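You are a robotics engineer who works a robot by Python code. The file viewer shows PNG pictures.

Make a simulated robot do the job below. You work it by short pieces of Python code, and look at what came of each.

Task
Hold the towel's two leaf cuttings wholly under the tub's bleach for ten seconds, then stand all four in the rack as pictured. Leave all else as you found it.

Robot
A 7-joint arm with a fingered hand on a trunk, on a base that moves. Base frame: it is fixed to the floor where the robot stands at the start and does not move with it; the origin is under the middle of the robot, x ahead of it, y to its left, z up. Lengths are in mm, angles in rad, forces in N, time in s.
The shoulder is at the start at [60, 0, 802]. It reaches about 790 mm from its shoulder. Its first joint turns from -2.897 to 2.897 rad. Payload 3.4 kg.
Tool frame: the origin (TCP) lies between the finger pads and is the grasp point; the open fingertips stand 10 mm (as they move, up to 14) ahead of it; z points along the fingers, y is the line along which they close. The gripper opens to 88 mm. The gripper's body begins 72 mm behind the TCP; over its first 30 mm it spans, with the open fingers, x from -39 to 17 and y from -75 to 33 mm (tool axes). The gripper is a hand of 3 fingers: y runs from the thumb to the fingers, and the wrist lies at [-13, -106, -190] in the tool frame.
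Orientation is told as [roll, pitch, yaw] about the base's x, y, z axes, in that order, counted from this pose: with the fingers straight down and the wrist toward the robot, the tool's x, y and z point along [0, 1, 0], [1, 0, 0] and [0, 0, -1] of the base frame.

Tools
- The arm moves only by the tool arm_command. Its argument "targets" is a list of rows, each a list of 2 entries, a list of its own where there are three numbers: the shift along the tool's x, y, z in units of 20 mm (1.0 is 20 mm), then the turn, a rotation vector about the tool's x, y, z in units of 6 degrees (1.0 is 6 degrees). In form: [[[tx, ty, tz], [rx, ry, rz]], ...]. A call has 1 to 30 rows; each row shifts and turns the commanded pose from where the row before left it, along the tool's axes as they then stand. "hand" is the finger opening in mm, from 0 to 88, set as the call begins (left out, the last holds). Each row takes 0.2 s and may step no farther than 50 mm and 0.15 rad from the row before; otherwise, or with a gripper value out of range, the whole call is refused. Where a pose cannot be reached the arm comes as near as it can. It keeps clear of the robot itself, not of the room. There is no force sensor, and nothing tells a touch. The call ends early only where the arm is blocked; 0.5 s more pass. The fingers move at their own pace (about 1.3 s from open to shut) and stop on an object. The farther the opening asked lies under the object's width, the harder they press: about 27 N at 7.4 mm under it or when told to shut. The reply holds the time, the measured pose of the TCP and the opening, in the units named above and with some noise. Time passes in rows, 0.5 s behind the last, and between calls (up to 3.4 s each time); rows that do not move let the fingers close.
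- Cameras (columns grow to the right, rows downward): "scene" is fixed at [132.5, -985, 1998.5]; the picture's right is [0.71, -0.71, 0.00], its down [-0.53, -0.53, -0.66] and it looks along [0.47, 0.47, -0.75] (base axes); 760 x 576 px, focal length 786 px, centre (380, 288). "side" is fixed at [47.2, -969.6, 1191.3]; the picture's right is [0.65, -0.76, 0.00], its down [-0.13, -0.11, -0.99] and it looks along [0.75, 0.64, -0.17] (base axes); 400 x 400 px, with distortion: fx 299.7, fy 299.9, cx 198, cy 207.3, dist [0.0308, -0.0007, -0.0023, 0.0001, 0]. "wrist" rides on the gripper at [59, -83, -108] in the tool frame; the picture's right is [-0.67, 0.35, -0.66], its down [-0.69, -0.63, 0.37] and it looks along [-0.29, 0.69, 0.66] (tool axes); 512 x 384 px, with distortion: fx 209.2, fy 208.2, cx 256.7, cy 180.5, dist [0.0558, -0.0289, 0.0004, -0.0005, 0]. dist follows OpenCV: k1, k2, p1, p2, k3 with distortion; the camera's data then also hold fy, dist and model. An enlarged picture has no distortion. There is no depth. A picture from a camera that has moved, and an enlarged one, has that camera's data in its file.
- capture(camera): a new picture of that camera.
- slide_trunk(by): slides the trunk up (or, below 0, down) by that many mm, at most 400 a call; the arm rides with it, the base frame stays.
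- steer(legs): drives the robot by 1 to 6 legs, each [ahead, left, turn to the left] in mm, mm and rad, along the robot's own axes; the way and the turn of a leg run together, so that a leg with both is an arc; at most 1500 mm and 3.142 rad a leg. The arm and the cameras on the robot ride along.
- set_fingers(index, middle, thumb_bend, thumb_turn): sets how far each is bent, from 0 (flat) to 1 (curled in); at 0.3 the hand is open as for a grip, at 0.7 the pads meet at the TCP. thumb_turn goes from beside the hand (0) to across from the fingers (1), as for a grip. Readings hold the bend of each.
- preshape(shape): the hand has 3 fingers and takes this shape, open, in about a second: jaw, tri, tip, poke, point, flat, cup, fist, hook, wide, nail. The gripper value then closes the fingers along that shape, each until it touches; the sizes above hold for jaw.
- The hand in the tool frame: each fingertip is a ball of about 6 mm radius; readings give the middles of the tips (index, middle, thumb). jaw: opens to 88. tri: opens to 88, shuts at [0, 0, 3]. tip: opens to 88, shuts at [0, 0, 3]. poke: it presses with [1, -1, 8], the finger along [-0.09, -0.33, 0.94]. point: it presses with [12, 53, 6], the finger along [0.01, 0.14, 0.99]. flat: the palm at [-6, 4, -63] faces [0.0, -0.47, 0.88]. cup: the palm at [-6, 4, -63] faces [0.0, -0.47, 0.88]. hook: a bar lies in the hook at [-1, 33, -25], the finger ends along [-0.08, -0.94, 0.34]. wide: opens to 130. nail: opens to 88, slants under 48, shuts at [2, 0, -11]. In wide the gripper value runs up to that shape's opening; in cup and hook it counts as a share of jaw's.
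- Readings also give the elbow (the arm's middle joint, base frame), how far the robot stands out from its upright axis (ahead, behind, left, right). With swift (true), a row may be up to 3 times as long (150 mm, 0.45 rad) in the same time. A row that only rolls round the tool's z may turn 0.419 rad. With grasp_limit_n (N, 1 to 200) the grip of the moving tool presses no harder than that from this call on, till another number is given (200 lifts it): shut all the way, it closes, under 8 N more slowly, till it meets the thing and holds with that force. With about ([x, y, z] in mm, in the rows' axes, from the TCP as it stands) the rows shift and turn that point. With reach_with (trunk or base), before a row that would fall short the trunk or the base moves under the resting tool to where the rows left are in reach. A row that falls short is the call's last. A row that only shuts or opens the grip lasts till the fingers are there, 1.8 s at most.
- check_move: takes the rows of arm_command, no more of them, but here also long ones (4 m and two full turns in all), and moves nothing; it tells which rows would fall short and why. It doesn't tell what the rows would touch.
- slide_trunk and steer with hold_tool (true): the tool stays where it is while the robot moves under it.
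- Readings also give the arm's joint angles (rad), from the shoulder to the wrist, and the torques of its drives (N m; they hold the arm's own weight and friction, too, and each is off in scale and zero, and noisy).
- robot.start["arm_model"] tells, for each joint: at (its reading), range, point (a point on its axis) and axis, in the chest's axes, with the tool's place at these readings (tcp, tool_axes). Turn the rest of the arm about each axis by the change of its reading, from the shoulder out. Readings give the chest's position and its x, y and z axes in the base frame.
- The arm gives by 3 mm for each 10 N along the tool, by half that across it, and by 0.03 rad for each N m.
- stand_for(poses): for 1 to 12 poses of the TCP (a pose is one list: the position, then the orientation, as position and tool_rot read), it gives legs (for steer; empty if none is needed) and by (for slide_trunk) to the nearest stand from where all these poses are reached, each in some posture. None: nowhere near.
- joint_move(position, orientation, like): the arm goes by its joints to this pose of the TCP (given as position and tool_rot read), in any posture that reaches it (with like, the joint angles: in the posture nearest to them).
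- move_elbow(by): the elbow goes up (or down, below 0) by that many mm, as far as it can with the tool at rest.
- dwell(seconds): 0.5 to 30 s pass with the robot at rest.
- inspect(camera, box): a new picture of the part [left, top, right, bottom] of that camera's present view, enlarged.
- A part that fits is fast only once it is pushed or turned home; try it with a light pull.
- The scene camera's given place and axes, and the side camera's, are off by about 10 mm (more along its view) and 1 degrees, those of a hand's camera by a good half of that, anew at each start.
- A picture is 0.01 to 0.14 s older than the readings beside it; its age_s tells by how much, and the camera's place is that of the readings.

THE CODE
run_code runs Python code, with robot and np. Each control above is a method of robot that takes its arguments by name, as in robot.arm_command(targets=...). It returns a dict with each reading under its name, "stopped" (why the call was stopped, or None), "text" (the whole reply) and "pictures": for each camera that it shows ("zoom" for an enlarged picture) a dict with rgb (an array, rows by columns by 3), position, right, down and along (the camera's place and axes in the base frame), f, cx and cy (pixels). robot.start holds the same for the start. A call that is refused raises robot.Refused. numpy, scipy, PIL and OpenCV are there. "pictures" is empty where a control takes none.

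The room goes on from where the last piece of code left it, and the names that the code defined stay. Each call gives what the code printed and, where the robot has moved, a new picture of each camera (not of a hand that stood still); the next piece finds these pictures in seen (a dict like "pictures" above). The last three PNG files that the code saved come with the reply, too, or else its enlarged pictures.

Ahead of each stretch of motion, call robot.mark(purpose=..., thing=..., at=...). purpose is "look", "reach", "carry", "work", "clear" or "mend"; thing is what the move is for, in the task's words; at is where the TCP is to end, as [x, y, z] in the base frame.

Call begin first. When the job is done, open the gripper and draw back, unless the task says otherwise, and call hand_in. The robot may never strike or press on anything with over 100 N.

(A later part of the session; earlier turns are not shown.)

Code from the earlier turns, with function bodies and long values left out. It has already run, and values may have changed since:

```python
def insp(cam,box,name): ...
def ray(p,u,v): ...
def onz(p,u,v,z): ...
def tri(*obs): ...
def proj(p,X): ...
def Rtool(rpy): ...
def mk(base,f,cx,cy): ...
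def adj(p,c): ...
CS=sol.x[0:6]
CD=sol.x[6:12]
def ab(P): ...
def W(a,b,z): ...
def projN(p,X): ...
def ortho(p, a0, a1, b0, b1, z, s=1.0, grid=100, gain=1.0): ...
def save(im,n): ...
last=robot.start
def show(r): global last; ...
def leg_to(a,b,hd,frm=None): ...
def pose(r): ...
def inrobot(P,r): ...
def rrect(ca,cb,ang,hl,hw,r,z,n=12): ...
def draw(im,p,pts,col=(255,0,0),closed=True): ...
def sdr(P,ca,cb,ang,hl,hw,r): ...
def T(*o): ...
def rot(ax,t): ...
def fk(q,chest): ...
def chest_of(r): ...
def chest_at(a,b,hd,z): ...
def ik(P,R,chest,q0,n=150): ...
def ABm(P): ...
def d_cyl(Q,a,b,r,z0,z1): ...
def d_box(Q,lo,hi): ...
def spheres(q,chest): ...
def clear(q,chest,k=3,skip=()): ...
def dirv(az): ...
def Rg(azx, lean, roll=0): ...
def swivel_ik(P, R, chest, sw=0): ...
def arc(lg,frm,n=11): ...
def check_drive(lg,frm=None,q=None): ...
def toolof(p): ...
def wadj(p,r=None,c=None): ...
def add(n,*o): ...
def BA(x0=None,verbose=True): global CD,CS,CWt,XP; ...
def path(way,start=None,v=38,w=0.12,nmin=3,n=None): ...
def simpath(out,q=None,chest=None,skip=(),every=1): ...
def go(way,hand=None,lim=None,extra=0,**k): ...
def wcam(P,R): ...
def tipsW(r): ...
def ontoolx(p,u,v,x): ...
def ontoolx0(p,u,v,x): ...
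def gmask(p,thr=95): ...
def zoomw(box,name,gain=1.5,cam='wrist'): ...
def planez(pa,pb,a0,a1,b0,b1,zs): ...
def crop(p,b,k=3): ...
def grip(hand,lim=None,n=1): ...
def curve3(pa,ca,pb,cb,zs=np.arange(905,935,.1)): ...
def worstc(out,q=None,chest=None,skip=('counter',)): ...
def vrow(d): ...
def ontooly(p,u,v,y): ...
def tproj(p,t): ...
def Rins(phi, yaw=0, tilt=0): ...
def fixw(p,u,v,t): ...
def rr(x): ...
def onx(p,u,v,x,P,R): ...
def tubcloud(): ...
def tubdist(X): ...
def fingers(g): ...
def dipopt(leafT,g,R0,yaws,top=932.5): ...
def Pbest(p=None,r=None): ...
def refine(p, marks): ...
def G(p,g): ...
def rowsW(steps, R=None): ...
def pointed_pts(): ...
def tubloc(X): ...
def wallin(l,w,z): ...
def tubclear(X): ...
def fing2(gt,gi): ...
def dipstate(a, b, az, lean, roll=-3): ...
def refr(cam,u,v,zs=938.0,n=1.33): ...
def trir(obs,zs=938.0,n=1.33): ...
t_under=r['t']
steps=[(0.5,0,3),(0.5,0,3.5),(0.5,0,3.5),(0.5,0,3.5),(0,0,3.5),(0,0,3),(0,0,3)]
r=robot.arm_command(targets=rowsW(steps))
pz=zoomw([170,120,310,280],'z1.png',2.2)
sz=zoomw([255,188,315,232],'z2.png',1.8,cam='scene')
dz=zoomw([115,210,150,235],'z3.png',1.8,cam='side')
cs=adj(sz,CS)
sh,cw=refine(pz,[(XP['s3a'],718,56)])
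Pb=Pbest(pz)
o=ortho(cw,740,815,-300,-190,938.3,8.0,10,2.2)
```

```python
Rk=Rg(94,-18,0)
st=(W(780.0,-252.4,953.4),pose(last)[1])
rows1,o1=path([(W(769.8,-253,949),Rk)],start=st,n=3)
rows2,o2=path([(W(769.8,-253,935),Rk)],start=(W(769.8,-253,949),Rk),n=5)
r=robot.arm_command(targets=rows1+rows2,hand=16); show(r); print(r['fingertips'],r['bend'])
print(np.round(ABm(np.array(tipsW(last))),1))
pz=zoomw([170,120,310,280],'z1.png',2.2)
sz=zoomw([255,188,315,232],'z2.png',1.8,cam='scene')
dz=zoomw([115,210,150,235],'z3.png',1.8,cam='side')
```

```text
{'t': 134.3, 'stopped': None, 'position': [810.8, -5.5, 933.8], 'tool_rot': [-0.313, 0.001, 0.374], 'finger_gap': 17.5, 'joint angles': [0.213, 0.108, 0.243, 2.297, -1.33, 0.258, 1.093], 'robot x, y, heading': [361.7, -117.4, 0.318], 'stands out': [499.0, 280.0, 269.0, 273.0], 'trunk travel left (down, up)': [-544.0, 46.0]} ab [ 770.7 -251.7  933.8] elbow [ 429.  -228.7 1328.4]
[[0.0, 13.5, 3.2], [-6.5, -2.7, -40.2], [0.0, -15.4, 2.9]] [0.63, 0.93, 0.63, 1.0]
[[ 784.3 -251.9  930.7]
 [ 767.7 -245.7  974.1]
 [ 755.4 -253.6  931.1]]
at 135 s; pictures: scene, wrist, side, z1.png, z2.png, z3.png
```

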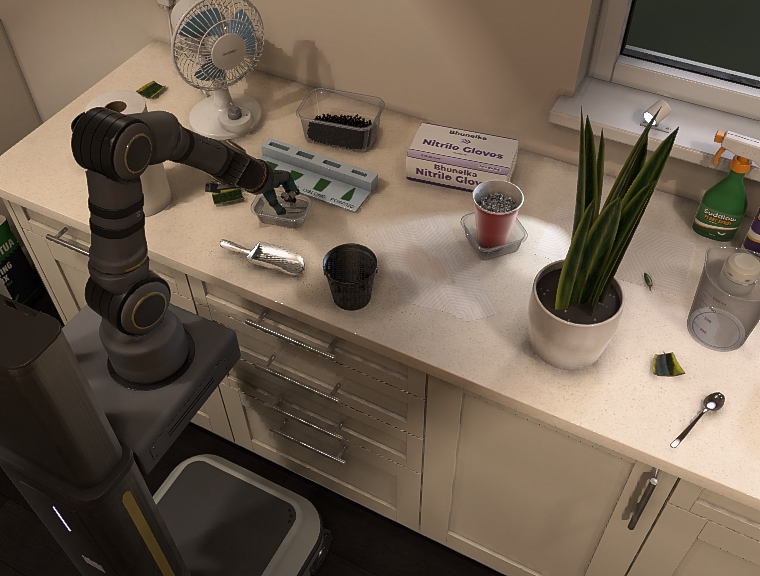

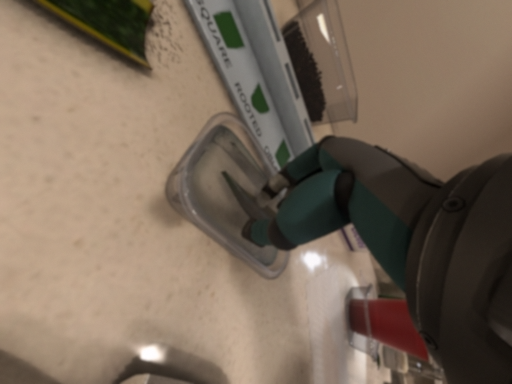

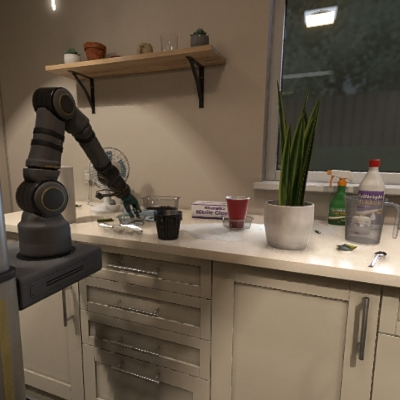

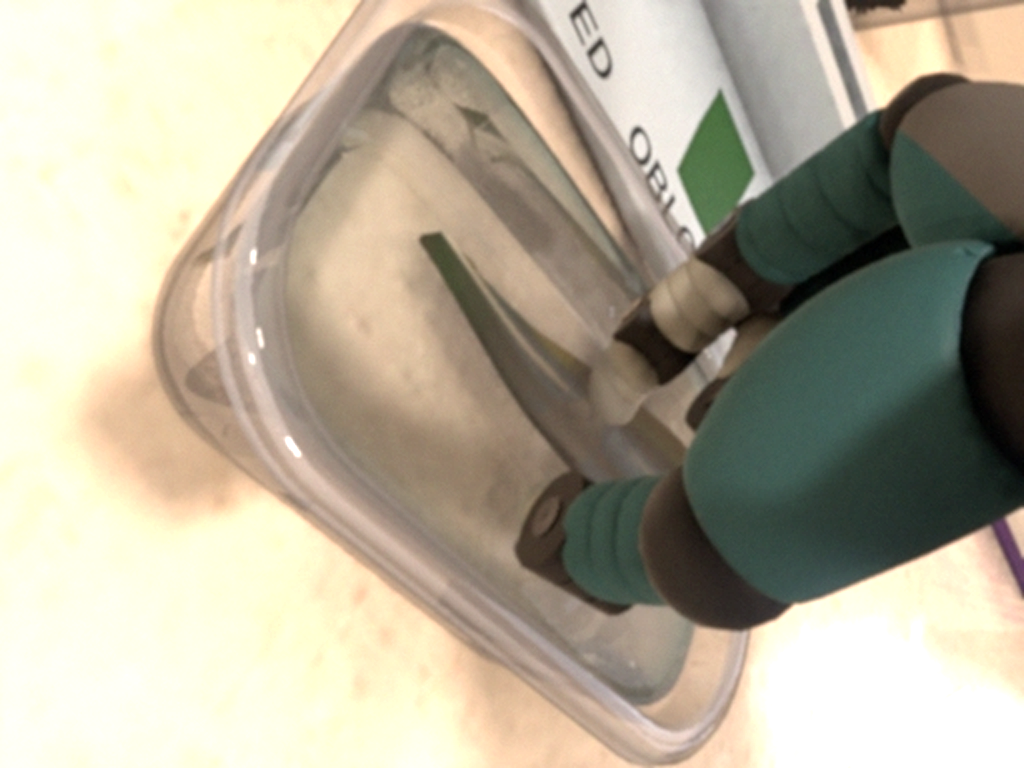

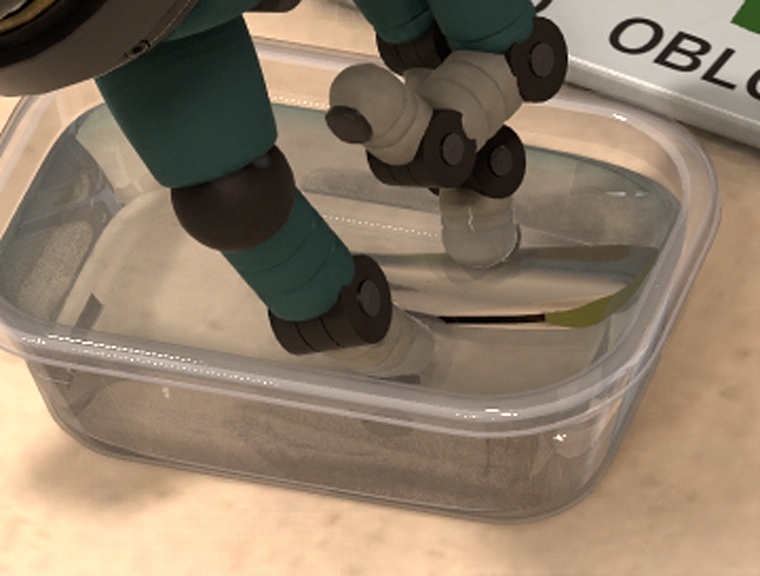

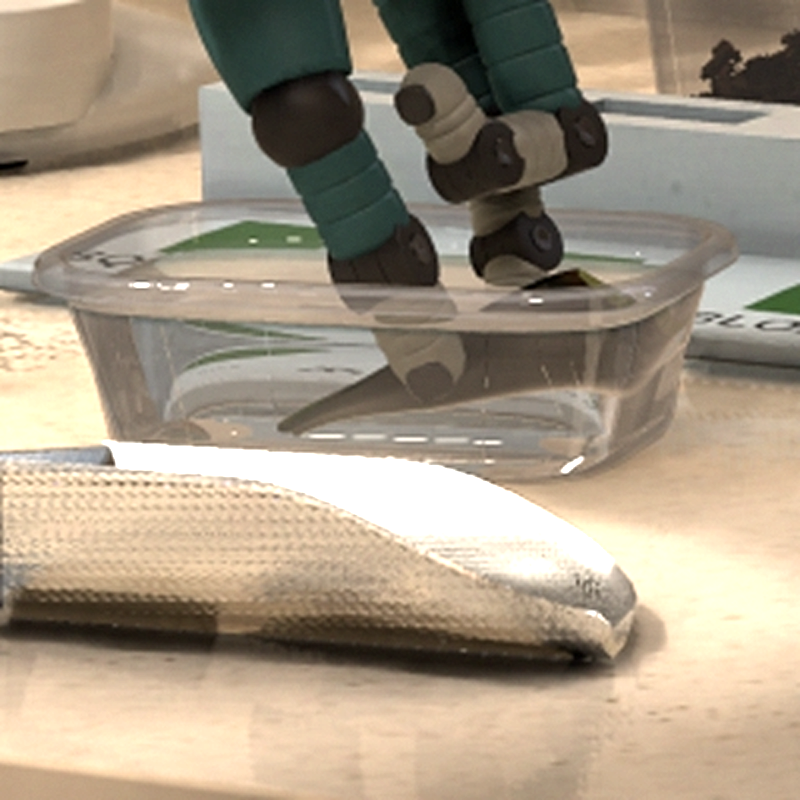

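```python
r=robot.arm_command(targets=rowsW([(0,0,0)]*3+[(0,0.4,0.4)]*4),hand=0,grasp_limit_n=4); show(r); print(r['fingertips'],r['bend'])
print(np.round(ABm(np.array(tipsW(last))),1))
pz=zoomw([170,120,310,280],'z1.png',2.2)
sz=zoomw([255,188,315,232],'z2.png',1.8,cam='scene')
dz=zoomw([115,210,150,235],'z3.png',1.8,cam='side')
```

```text
{'t': 136.1, 'stopped': None, 'position': [809.1, -5.3, 935.6], 'tool_rot': [-0.313, 0.001, 0.374], 'finger_gap': 0.1, 'joint angles': [0.211, 0.103, 0.246, 2.3, -1.323, 0.262, 1.087], 'robot x, y, heading': [361.7, -117.4, 0.318], 'stands out': [498.0, 280.0, 269.0, 273.0], 'trunk travel left (down, up)': [-544.0, 46.0]} ab [ 769.2 -251.   935.6] elbow [ 426.6 -226.1 1325. ]
[[1.1, 6.6, 4.1], [-7.4, -3.2, -44.9], [-0.1, -5.4, 2.6]] [0.67, 0.97, 0.7, 1.0]
[[ 775.8 -250.8  931.4]
 [ 765.6 -244.5  980.6]
 [ 763.9 -252.3  933.2]]
at 136 s; pictures: scene, wrist, side, z1.png, z2.png, z3.png
```

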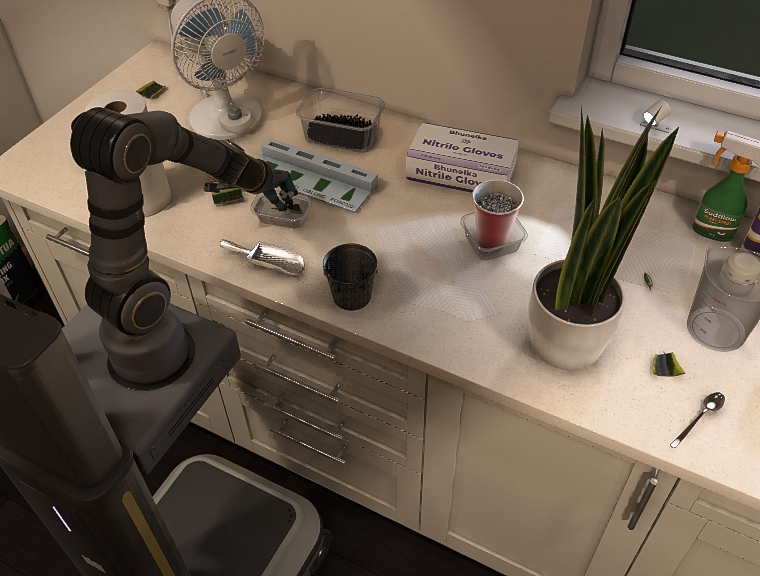

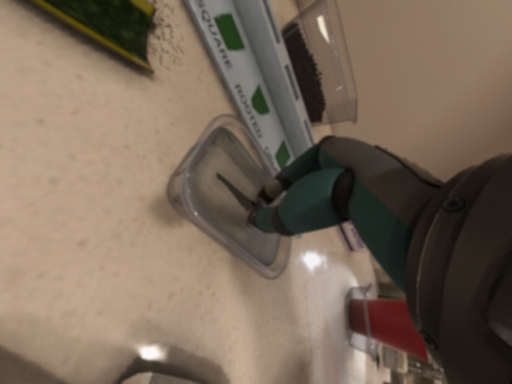

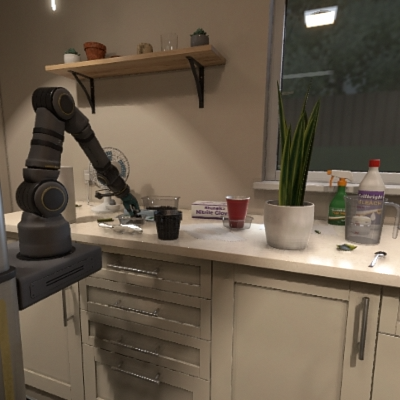

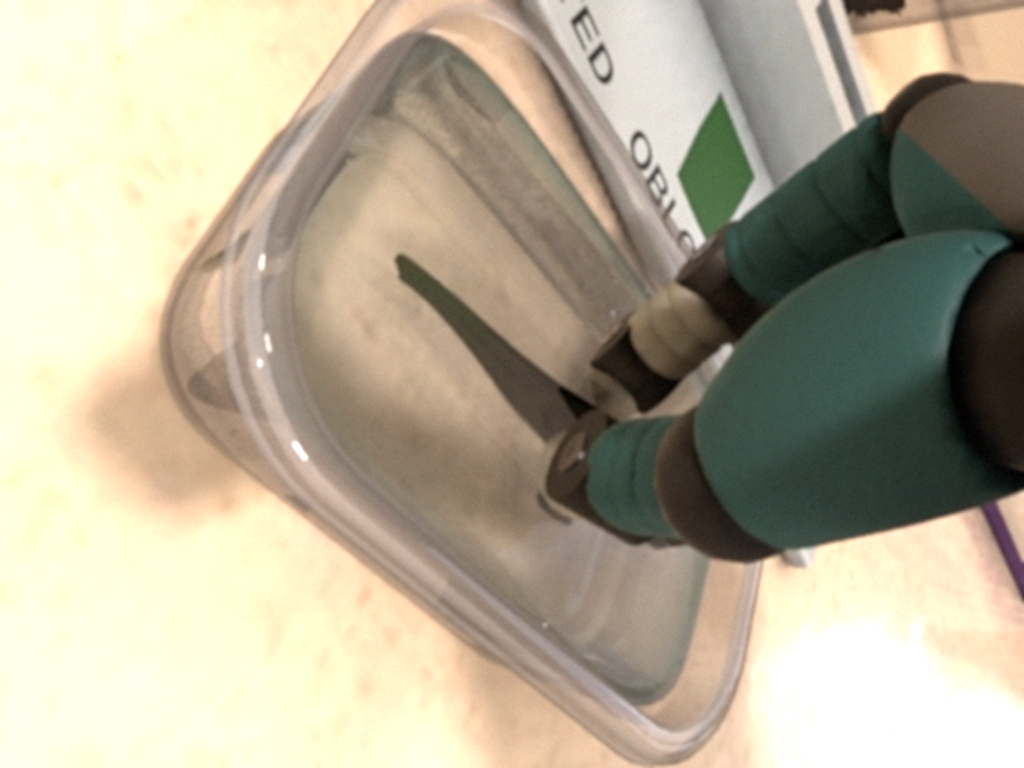

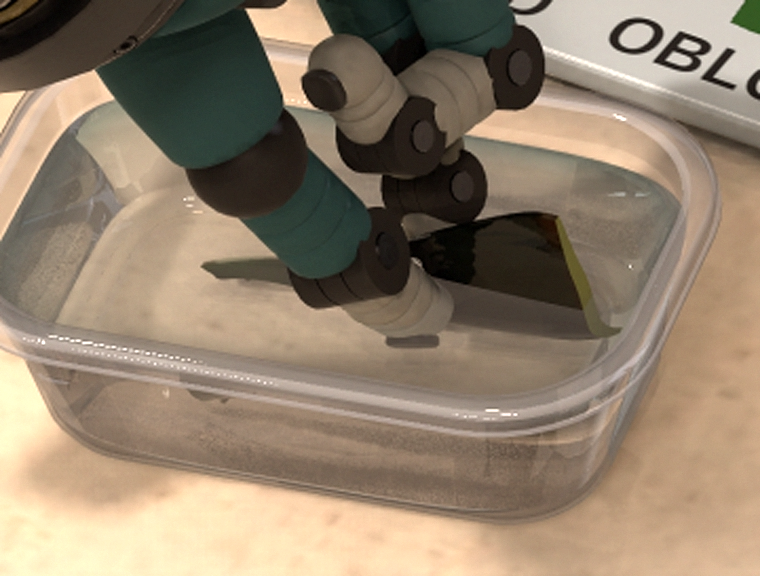

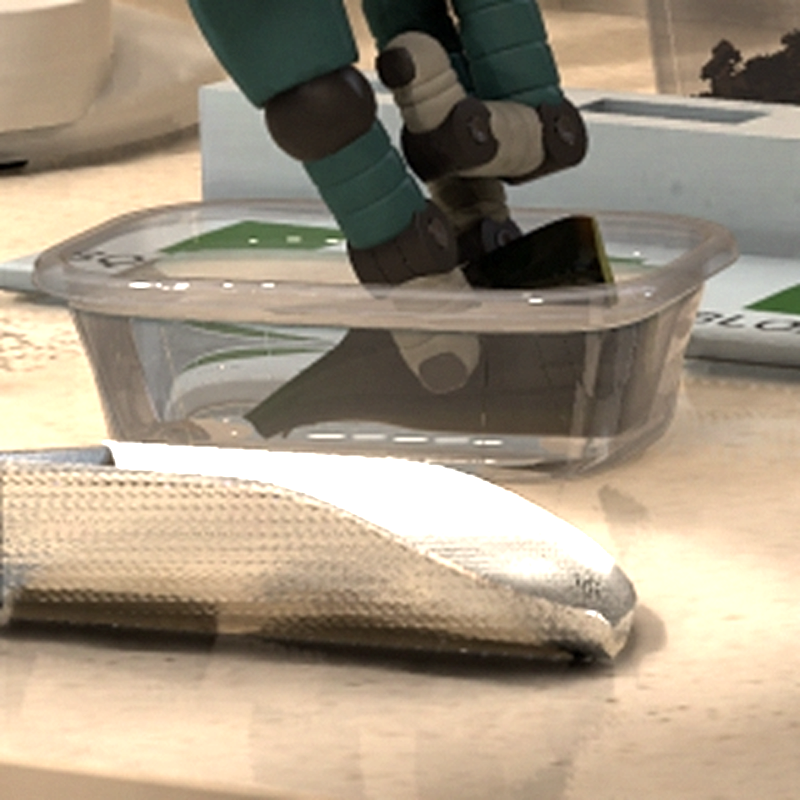

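```python
robot.mark(purpose='carry',thing='pointed leaf cutting to its slot in the rack',at=list(W(927.5,-327,962)))
r=robot.arm_command(targets=rowsW([(0,0.5,5),(0,1,9),(0,1,11),(0,0,11),(0,0,7)])); show(r); print(r['fingertips'],r['bend'])
pz=zoomw([170,120,310,280],'z1.png',2.2)
sz=zoomw([255,172,315,216],'z2.png',1.8,cam='scene')
dz=zoomw([115,200,150,225],'z3.png',1.8,cam='side')
```

```text
{'t': 137.8, 'stopped': None, 'position': [808.7, -3.0, 978.8], 'tool_rot': [-0.313, 0.001, 0.374], 'finger_gap': 0.1, 'joint angles': [0.246, -0.01, 0.283, 2.258, -0.822, 0.321, 0.59], 'robot x, y, heading': [361.7, -117.4, 0.318], 'stands out': [498.0, 280.0, 269.0, 273.0], 'trunk travel left (down, up)': [-544.0, 46.0]} ab [ 769.5 -248.7  978.8] elbow [ 399.3 -220.1 1329.7]
[[0.7, 7.5, 4.2], [-7.2, -1.7, -45.0], [-0.1, -5.4, 2.6]] [0.67, 0.98, 0.7, 1.0]
at 138 s; pictures: scene, wrist, side, z1.png, z2.png, z3.png
```

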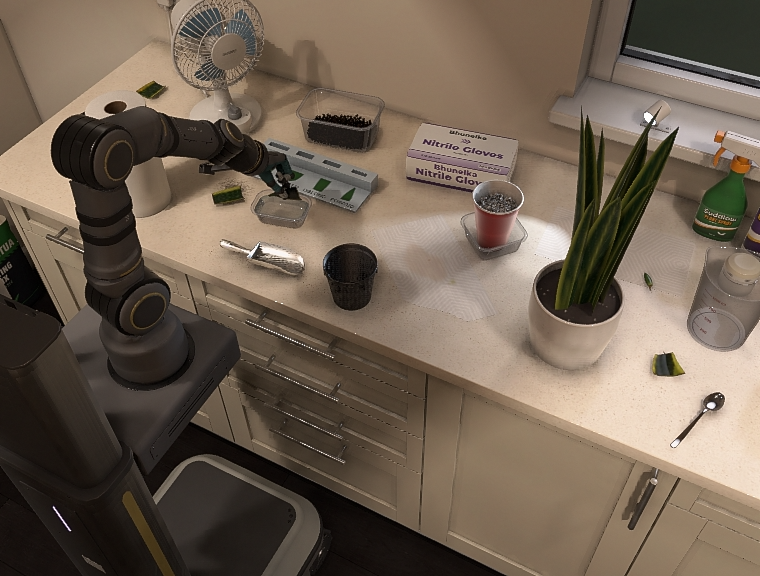

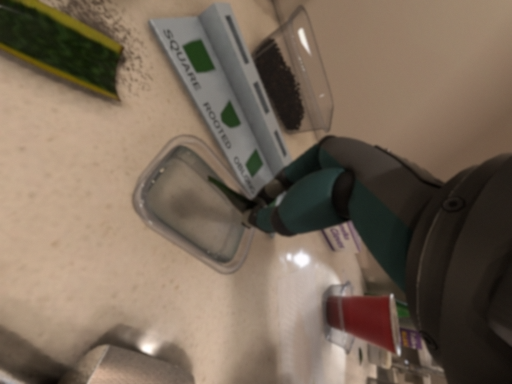

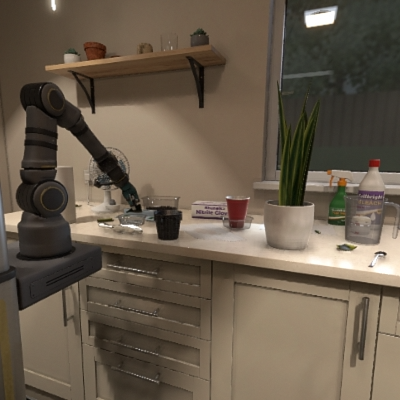

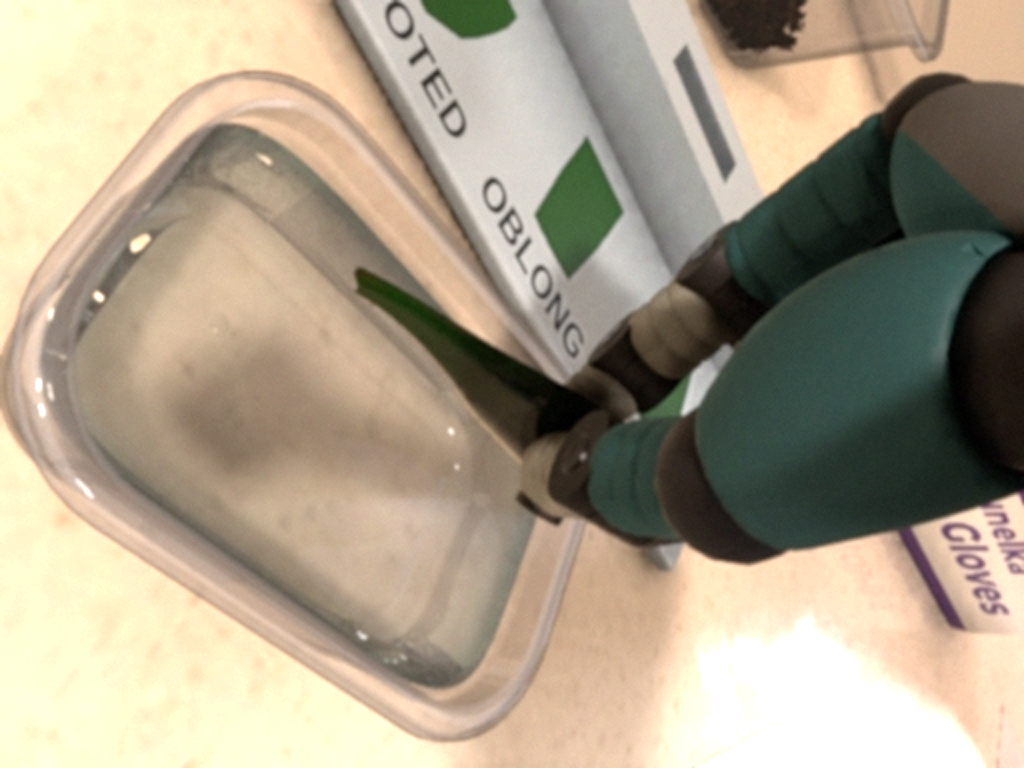

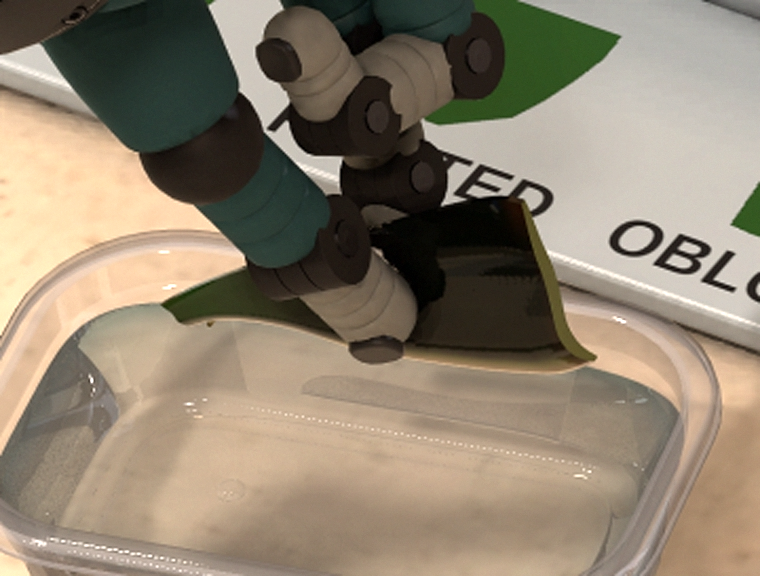

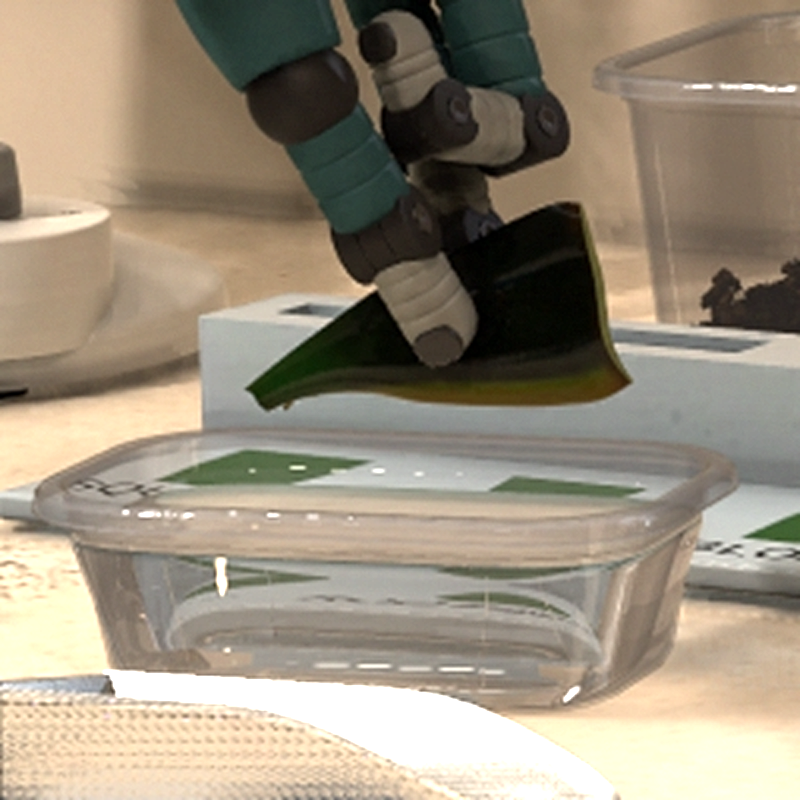

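```python
cs=adj(sz,CS); cd=adj(dz,CD)
sh,cw=refine(pz,[(XP['s3a'],673,61),(XP['s3c'],735,164)])
Pb=Pbest(pz); print(np.round(ab(Pb),1),np.round(sh,1))
Rn=pose(last)[1]
pts={'bt':T((cs,520,199),(cd,581,204)),'bb':T((cs,598,358),(cd,633,381)),'tipU':T((cs,160,304),(cd,246,390),(cw,357,268)),'tipL':T((cs,183,324),(cd,268,411),(cw,358,291)),'nail':T((cs,376,350),(cd,437,345))}
for k,v in pts.items(): print(k,v,np.round(Rn.T@(W(*v[0])-Pb),1))
print(np.linalg.norm(pts['bt'][0]-pts['bb'][0]))
sz2=zoomw([283,183,309,203],'z2.png',2.2,cam='scene')
dz2=zoomw([133,203,147,215],'z3.png',2.4,cam='side')
```

```text
shift [0.6 0.5 0.8] res [-0.2  0.1  0.2 -0.2]
[ 769.6 -248.3  978.5] [0.4 0.6 0.8]
bt (array([ 779.5, -270.6,  996.7]), [0.3, 0.3]) [-27.4   8.4 -10.3]
bb (array([ 782.7, -279. ,  965. ]), [0.2, 0.2]) [-25.8  11.1  22.5]
tipU (array([ 766.2, -208.3,  960.9]), [0.4, 0.3, 0.5]) [43.6 -0.8  4.4]
tipL (array([ 766.8, -212.2,  957.6]), [0.8, 0.6, 0.6]) [40.8 -0.5  8.8]
nail (array([ 761.3, -252.6,  972.9]), [0.1, 0.1]) [-1.9 -8.6  6.4]
32.92892285785588
at 138 s; pictures: z2.png, z3.png
```

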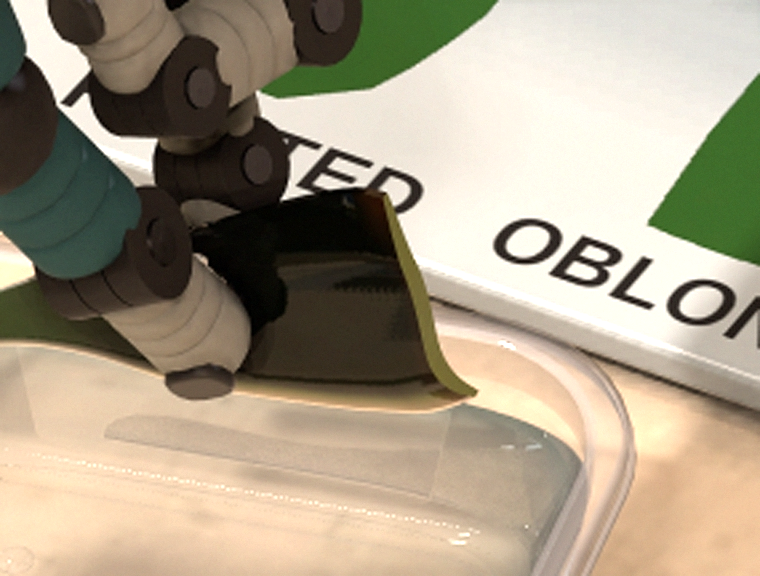

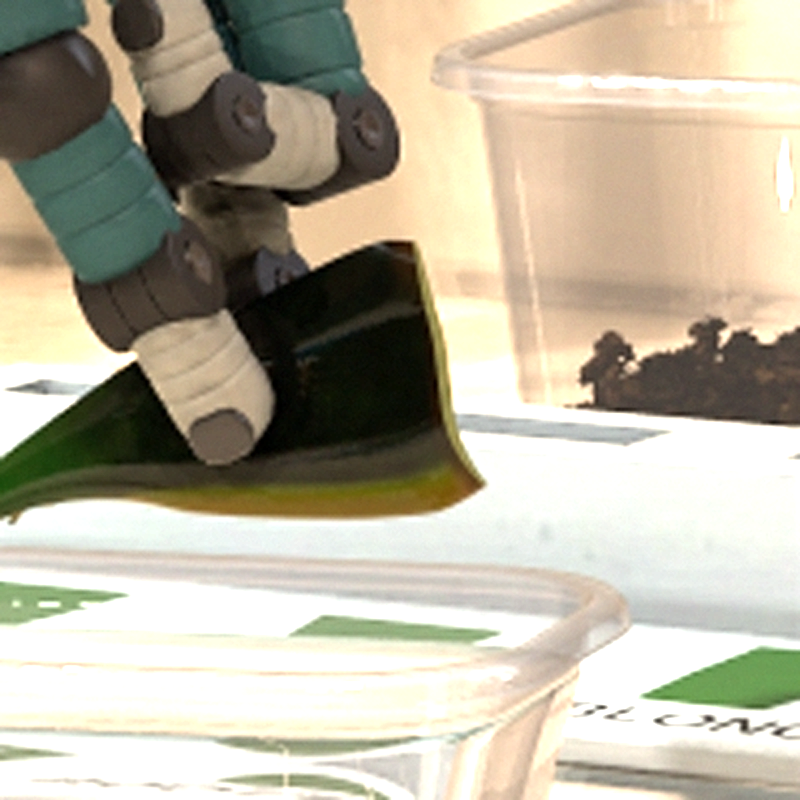

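```python
q0=np.array(last['joint angles']); ch=chest_of(last)
f=fk(q0,ch); print(type(f),len(f)); 
for x in f: print(np.round(x,1) if not isinstance(x,list) else [np.round(y,1) for y in x])
print([ (j['range']) for j in robot.start['arm_model']['joints']] if 'joints' in robot.start['arm_model'] else robot.start['arm_model'].keys())
for el in (10,20,35,55):
    R=Rg(90,90-el)
    way=[(W(850,-330,1000),Rg(90,(90-el)/2-9)),(W(921,-332,990),R),(W(921,-332,958),R)]
    rows,out=path(way)
    print(el,len(rows),worstc(out,skip=('rack','counter','tub')),worstc(out,skip=('rack','tub','cup','cuptub','blackpot','glove','soil')))
```

```text
<class 'tuple'> 4
[808.6  -1.5 978.8]
[[-0.4  0.9  0.1]
 [ 0.9  0.4 -0.3]
 [-0.3 -0.  -1. ]]
[[ 416.9 -100.4  917.4]
 [ 416.9 -100.4 1070.9]
 [ 416.1 -100.5 1149. ]
 [ 446.4  -88.8 1331.6]
 [ 539.1  -54.3 1296. ]
 [ 693.4    2.7 1163.6]
 [ 738.8    2.2 1110.3]]
[[ 0.   0.  -1. ]
 [-0.1  1.   0. ]
 [-0.  -0.   1. ]
 [-0.3  0.9 -0. ]
 [ 0.7  0.3 -0.6]
 [-0.7  0.5 -0.6]
 [ 0.6 -0.  -0.8]]
dict_keys(['at', 'range', 'point', 'axis', 'slides', 'tcp', 'tool_axes'])
10 17 ((-7, 'blackpot', 9), np.float64(0.1), array([ 0.8,  1.3,  0.4,  0.9,  1.1,  1.3, -0.6])) ((11, 'counter', 13), np.float64(0.1), array([ 0.8,  1.3,  0.4,  0.9,  1.1,  1.3, -0.6]))
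20 15 ((18, 'blackpot', 9), np.float64(0.1), array([ 0.8,  1.2,  0.4,  1. ,  1.1,  1.2, -0.7])) ((34, 'counter', 15), np.float64(0.1), array([ 0.8,  1.2,  0.4,  1. ,  1.1,  1.2, -0.7]))
35 13 ((27, 'glove', 23), np.float64(0.1), array([ 0.8,  1. ,  0.4,  1.1,  0.9,  1. , -0.7])) ((50, 'counter', 23), np.float64(0.1), array([ 0.8,  1. ,  0.4,  1.1,  0.9,  1. , -0.7]))
55 10 ((30, 'soil', 23), np.float64(0.1), array([ 0.7,  0.9,  0.4,  1.2,  0.7,  0.8, -0.7])) ((58, 'counter', 23), np.float64(0.1), array([ 0.7,  0.9,  0.4,  1.2,  0.7,  0.8, -0.7]))
at 138 s; pictures: none, as the robot has not moved
```

```python
LT={k:Rn.T@(W(*v[0])-Pb) for k,v in pts.items()}
st=(W(769.6,-248.3,978.5),pose(last)[1])
def tcpfor(pinch,R): return pinch-R@np.array([0,0,3.3])
R1=Rg(90,-18,0); R2=Rg(90,-24,0); R3=Rg(90,-34,0)
way1=[(W(860,-330,985),Rg(92,-18,0)),(tcpfor(W(925,-384,972),R1),R1)]
rows1,o1=path(way1,start=st,v=36)
way2=[(tcpfor(W(925,-385,958),R1),R1),(tcpfor(W(925,-385,949),R2),R2),(tcpfor(W(925,-383.5,942.7),R3),R3)]
rows2,o2=path(way2,start=way1[-1],n=9)
print(len(rows1),len(rows2),worstc(o1+o2,skip=('rack','counter')))
for P,R in o1+o2:
    print(np.round(ab(P)),np.round(ab(P+R@LT['tipL'])),np.round(ab(P+R@LT['bb'])))
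```

```text
7 9 ((16, 'glove', 23), np.float64(0.1), array([ 0. ,  0.6, -0.2,  1.5, -1. ,  0.3,  0.5]))
[ 781. -259.  981.] [ 778. -223.  960.] [ 794. -290.  967.]
[ 804. -281.  983.] [ 802. -245.  962.] [ 817. -312.  970.]
[ 834. -307.  985.] [ 832. -271.  964.] [ 846. -338.  971.]
[ 864. -333.  985.] [ 862. -297.  964.] [ 876. -364.  972.]
[ 894. -358.  982.] [ 893. -322.  961.] [ 906. -390.  968.]
[ 916. -376.  977.] [ 915. -340.  956.] [ 927. -407.  964.]
[ 925. -383.  975.] [ 925. -347.  954.] [ 936. -414.  962.]
[ 925. -384.  968.] [ 925. -347.  947.] [ 936. -415.  955.]
[ 925. -384.  960.] [ 925. -348.  938.] [ 936. -416.  947.]
[ 925. -384.  955.] [ 925. -349.  932.] [ 936. -416.  943.]
[ 925. -384.  952.] [ 925. -350.  928.] [ 936. -416.  942.]
[ 925. -383.  950.] [ 925. -351.  924.] [ 936. -417.  941.]
[ 925. -383.  948.] [ 925. -351.  920.] [ 936. -416.  941.]
[ 925. -382.  946.] [ 925. -352.  917.] [ 936. -416.  940.]
[ 925. -382.  946.] [ 925. -353.  916.] [ 936. -416.  941.]
[ 925. -382.  945.] [ 925. -353.  915.] [ 936. -416.  941.]
at 138 s; pictures: none, as the robot has not moved
```

```python
way1=[(W(860,-332,985),Rg(92,-18,0)),(tcpfor(W(924,-387,972),R1),R1)]
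rows1,o1=path(way1,start=st,v=36)
way2=[(tcpfor(W(924,-388,958),R1),R1),(tcpfor(W(924,-387,949),R2),R2),(tcpfor(W(924,-384,942.7),R3),R3)]
rows2,o2=path(way2,start=way1[-1],n=9)
r=robot.arm_command(targets=rows1+rows2); show(r); print(r['fingertips'],r['bend'])
pz=zoomw([170,100,330,280],'z1.png',2.0)
sz=zoomw([345,165,405,212],'z2.png',1.8,cam='scene')
dz=zoomw([148,203,178,226],'z3.png',1.8,cam='side')
```

```text
{'t': 142.1, 'stopped': None, 'position': [995.1, -83.0, 945.8], 'tool_rot': [-0.597, 0.0, 0.312], 'finger_gap': 0.1, 'joint angles': [-0.014, 0.642, -0.215, 1.552, -0.942, 0.335, 0.503], 'robot x, y, heading': [361.7, -117.4, 0.318], 'stands out': [652.0, 280.0, 269.0, 273.0], 'trunk travel left (down, up)': [-544.0, 46.0]} ab [ 922.8 -381.6  945.8] elbow [ 547.  -225.4 1259.9]
[[1.4, 4.4, 2.8], [-7.2, -1.7, -45.0], [0.7, -2.1, 1.9]] [0.71, 0.98, 0.7, 1.0]
at 142 s; pictures: scene, wrist, side, z1.png, z2.png, z3.png
```

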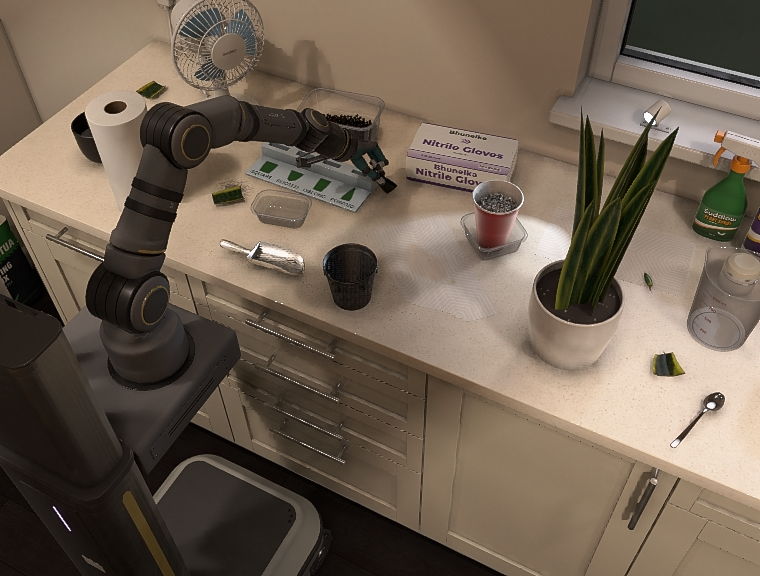

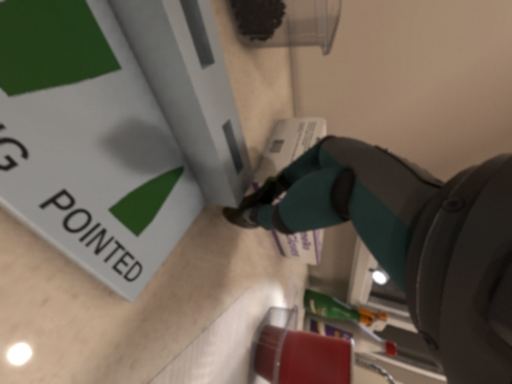

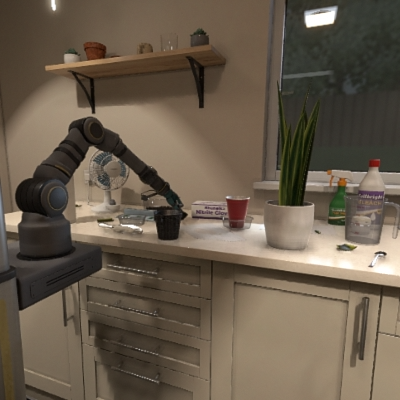

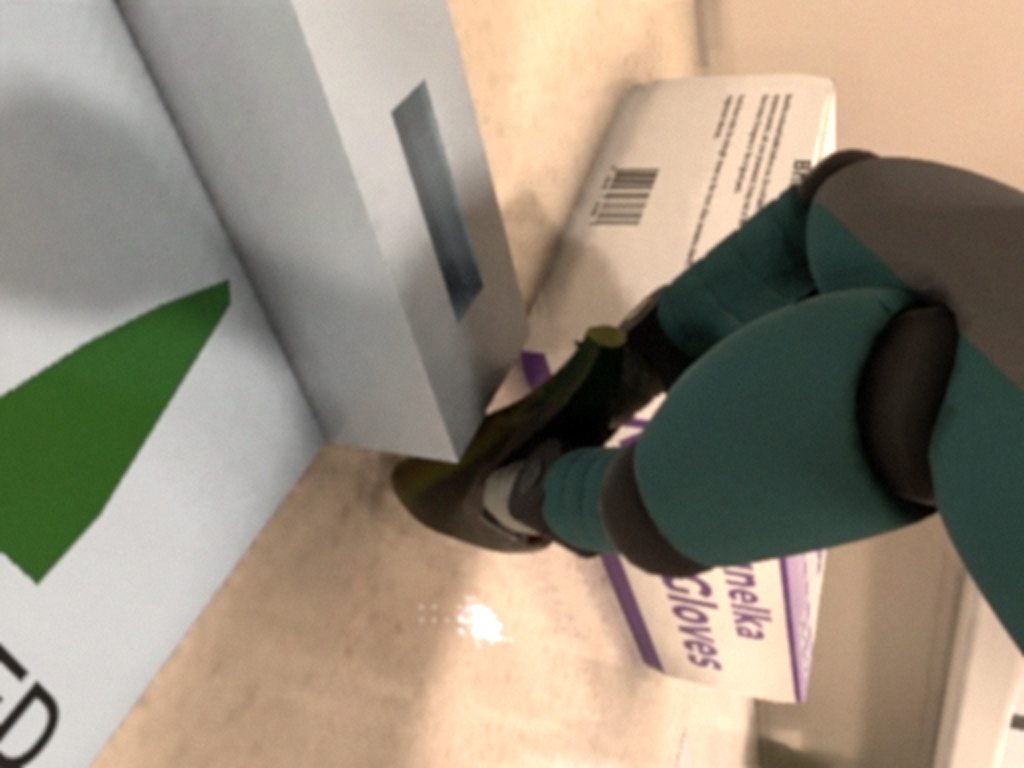

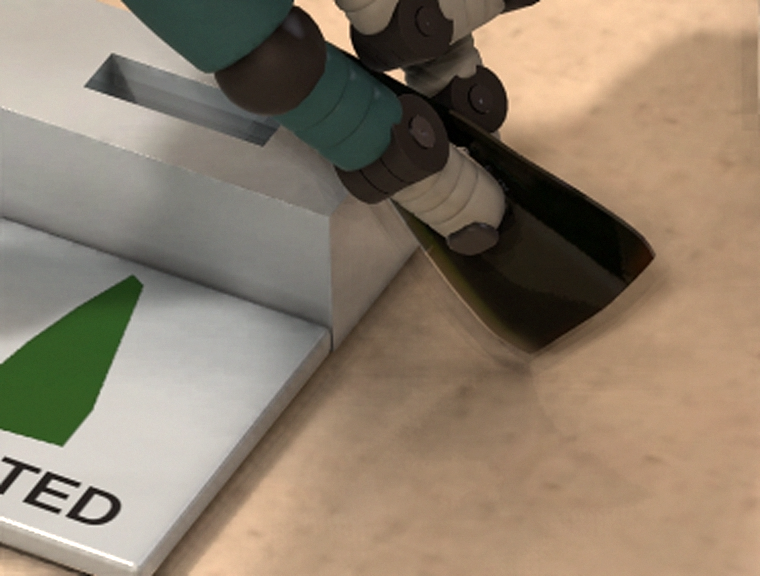

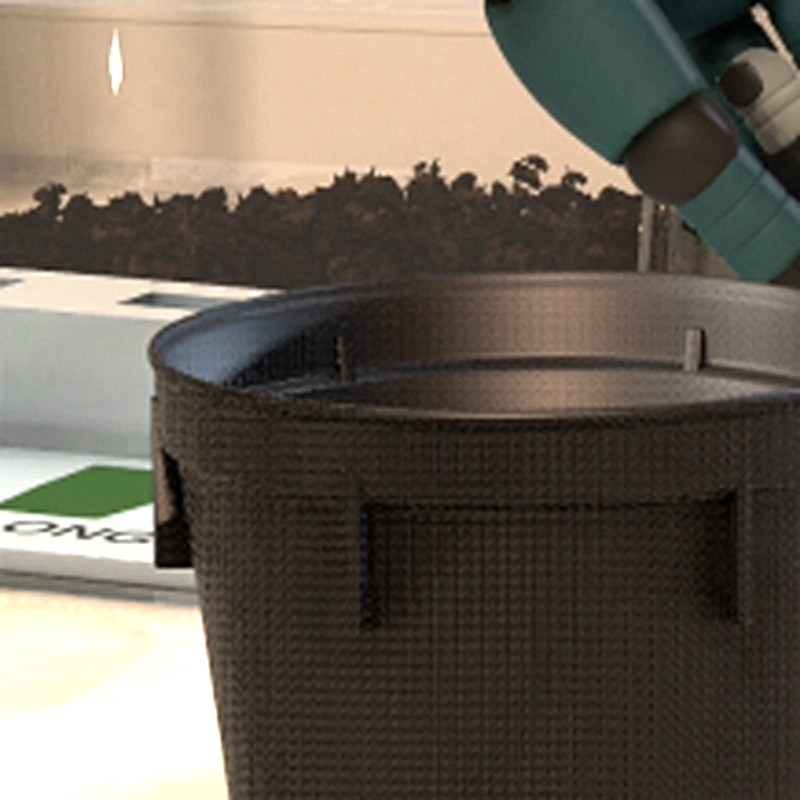

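```python
R4=Rg(90,-10,0)
r=go([(W(924,-385,965),Rg(90,-28,0)),(W(924,-365,1000),R4)],v=16)
pz=zoomw([190,140,310,270],'z1.png',2.2)
sz=zoomw([340,146,396,190],'z2.png',1.8,cam='scene')
dz=zoomw([158,190,186,213],'z3.png',2.0,cam='side')
```

```text
{'t': 143.9, 'stopped': None, 'position': [993.6, -65.0, 1000.4], 'tool_rot': [-0.17, -0.001, 0.308], 'finger_gap': 0.1, 'joint angles': [0.539, 0.593, 0.382, 1.382, -0.339, 0.55, -0.105], 'robot x, y, heading': [361.7, -117.4, 0.318], 'stands out': [654.0, 280.0, 269.0, 273.0], 'trunk travel left (down, up)': [-544.0, 46.0]} ab [ 926.8 -364.  1000.4] elbow [ 522.2 -301.3 1267.3]
miss [2.8 1.  0.4] [ 0.3  0.  -0.1] tips [[1.4, 4.4, 2.8], [-7.2, -1.7, -45.0], [0.7, -2.1, 1.9]] [0.71, 0.98, 0.7, 1.0]
at 144 s; pictures: scene, wrist, side, z1.png, z2.png, z3.png
```

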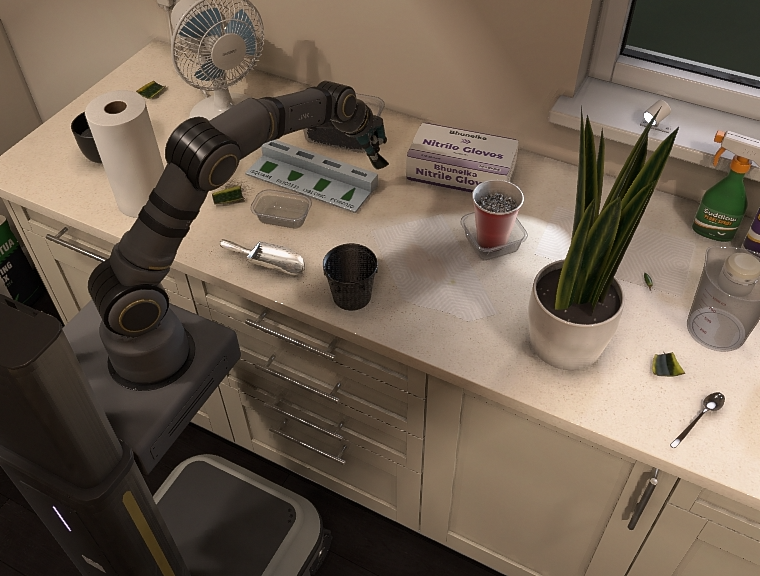

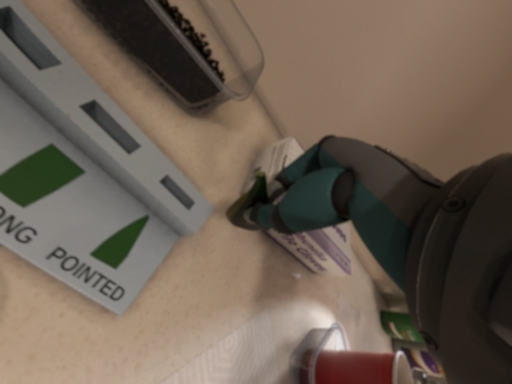

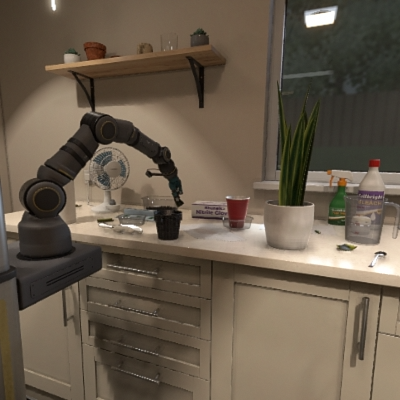

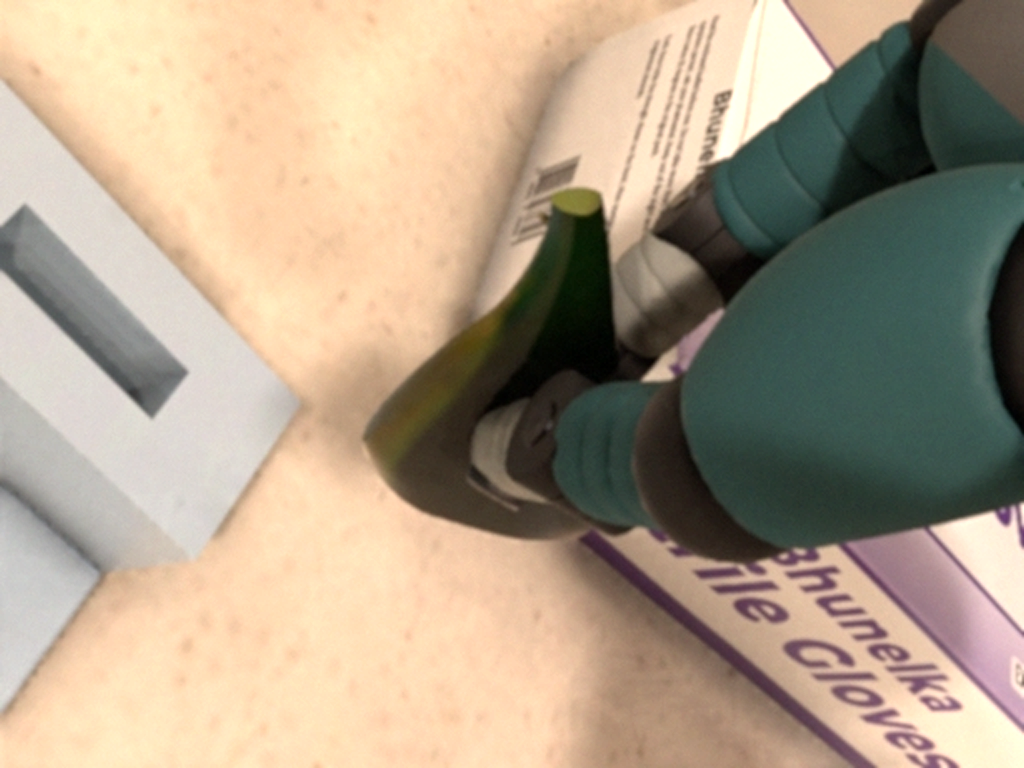

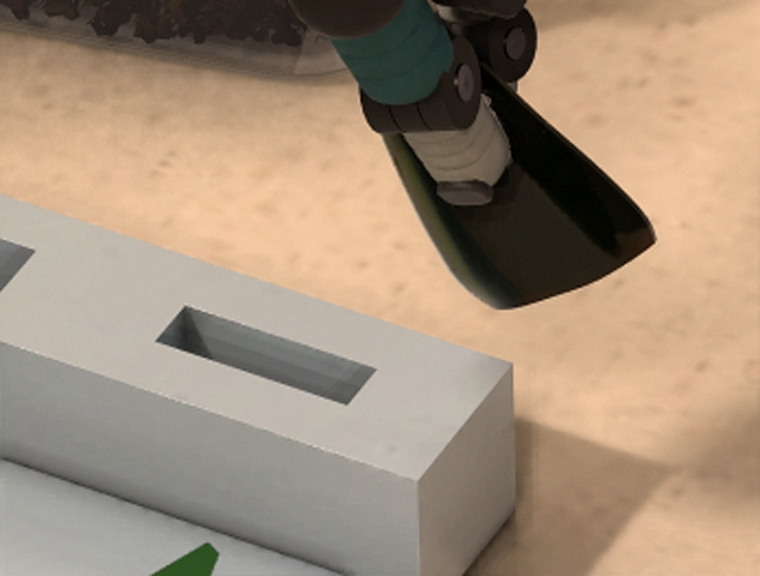

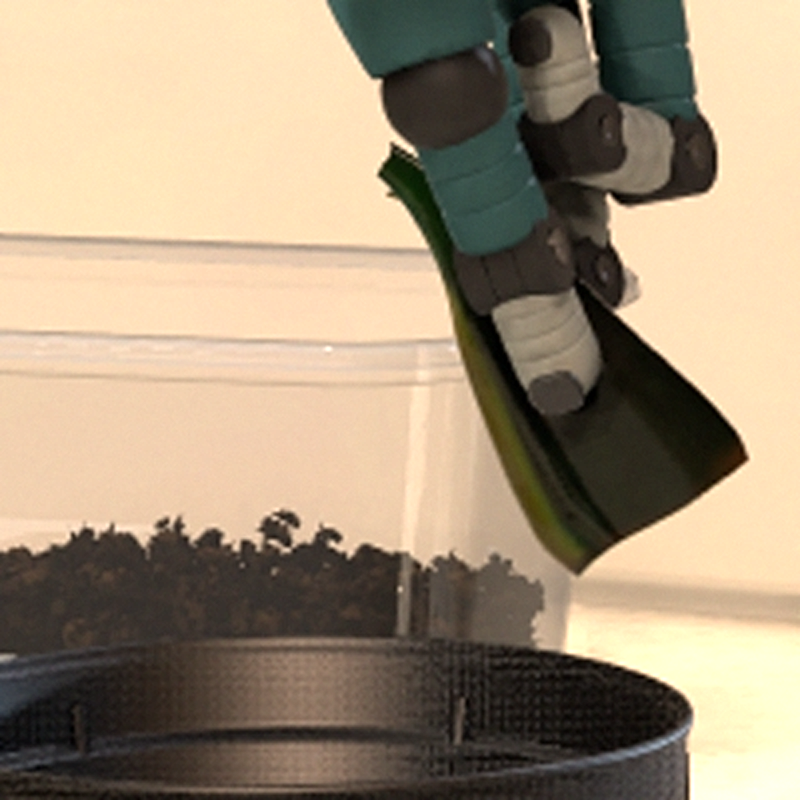

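```python
cs=adj(sz,CS); cd=adj(dz,CD)
print('slot scene',[np.round(ab(onz(cs,u,v,942.9)),1) for u,v in [(156,342),(186,305),(377,370),(347,405)]])
SL4=[onz(cs,u,v,942.9) for u,v in [(156,342),(186,305),(377,370),(347,405)]]
rkBR=onz(cs,513,363,942.9); rkTR=onz(cs,417,481,942.9); print(np.round(ab(rkBR),1),np.round(ab(rkTR),1))
sh,cw=refine(pz,[(SL4[1],25,205),(SL4[2],189,372),(SL4[3],152,419),(rkBR,301,403),(rkTR,193,560)])
Pb=Pbest(pz); print(np.round(ab(Pb),1),np.round(sh,1))
Rn=pose(last)[1]
pts={'bt':T((cs,656,239),(cd,748,459)),'bb':T((cw,363,440),(cd,580,574)),'tipU':T((cd,394,144),(cw,601,200)),'tipL':T((cd,377,174),(cw,552,204)),'nail':T((cs,465,192),(cd,555,392))}
for k,v in pts.items(): print(k,v,np.round(Rn.T@(W(*v[0])-Pb),1))
print(np.linalg.norm(pts['bt'][0]-pts['bb'][0]))
print('bb in scene',proj(cs,W(*pts['bb'][0])),'bt in wrist',proj(cw,W(*pts['bt'][0])))
# base outline: scene points against the side curve
for u,v in [(510,309),(540,302),(580,288),(620,268)]:
    print((u,v),[np.round(proj(cd,onz(cs,u,v,z))) .tolist() for z in (964,968,972,976,980)])
```

```text
slot scene [array([ 922.5, -310. ,  942.9]), array([ 932.7, -309.8,  942.9]), array([ 932.6, -344.7,  942.9]), array([ 922.9, -344.6,  942.9])]
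[ 944.  -363.2  942.9] [ 911.8 -363.2  942.9]
shift [ 0.9 -0.4  1. ] res [ 0.1 -0.3 -0.1  0.3 -0.   0.1 -0.1 -0.1  0.2  0. ]
[ 926.4 -364.7 1000.3] [ 1.  -0.1  1. ]
bt (array([ 936.2, -393.1,  984.8]), [0.0, 0.0]) [-25.4   9.8  20. ]
bb (array([ 933.2, -365.3,  964.9]), [0.8, 0.8]) [ 5.3  6.8 35. ]
tipU (array([ 928.4, -336.6, 1031.1]), [0.1, 0.1]) [ 22.4   2.1 -35.1]
tipL (array([ 927. , -334.4, 1026.5]), [0.1, 0.1]) [ 25.4   0.6 -31. ]
nail (array([ 921.2, -367.7,  995.6]), [0.0, 0.0]) [-2.2 -5.2  5.1]
34.32006225766605
bb in scene [491.7 297.6] bt in wrist [578.3 530.2]
(510, 309) [[596.0, 585.0], [598.0, 565.0], [599.0, 544.0], [601.0, 523.0], [602.0, 502.0]]
(540, 302) [[626.0, 583.0], [628.0, 563.0], [629.0, 542.0], [631.0, 521.0], [633.0, 501.0]]
(580, 288) [[666.0, 579.0], [668.0, 559.0], [669.0, 538.0], [671.0, 518.0], [672.0, 497.0]]
(620, 268) [[705.0, 574.0], [707.0, 553.0], [708.0, 533.0], [710.0, 513.0], [712.0, 492.0]]
at 144 s; pictures: none, as the robot has not moved
```

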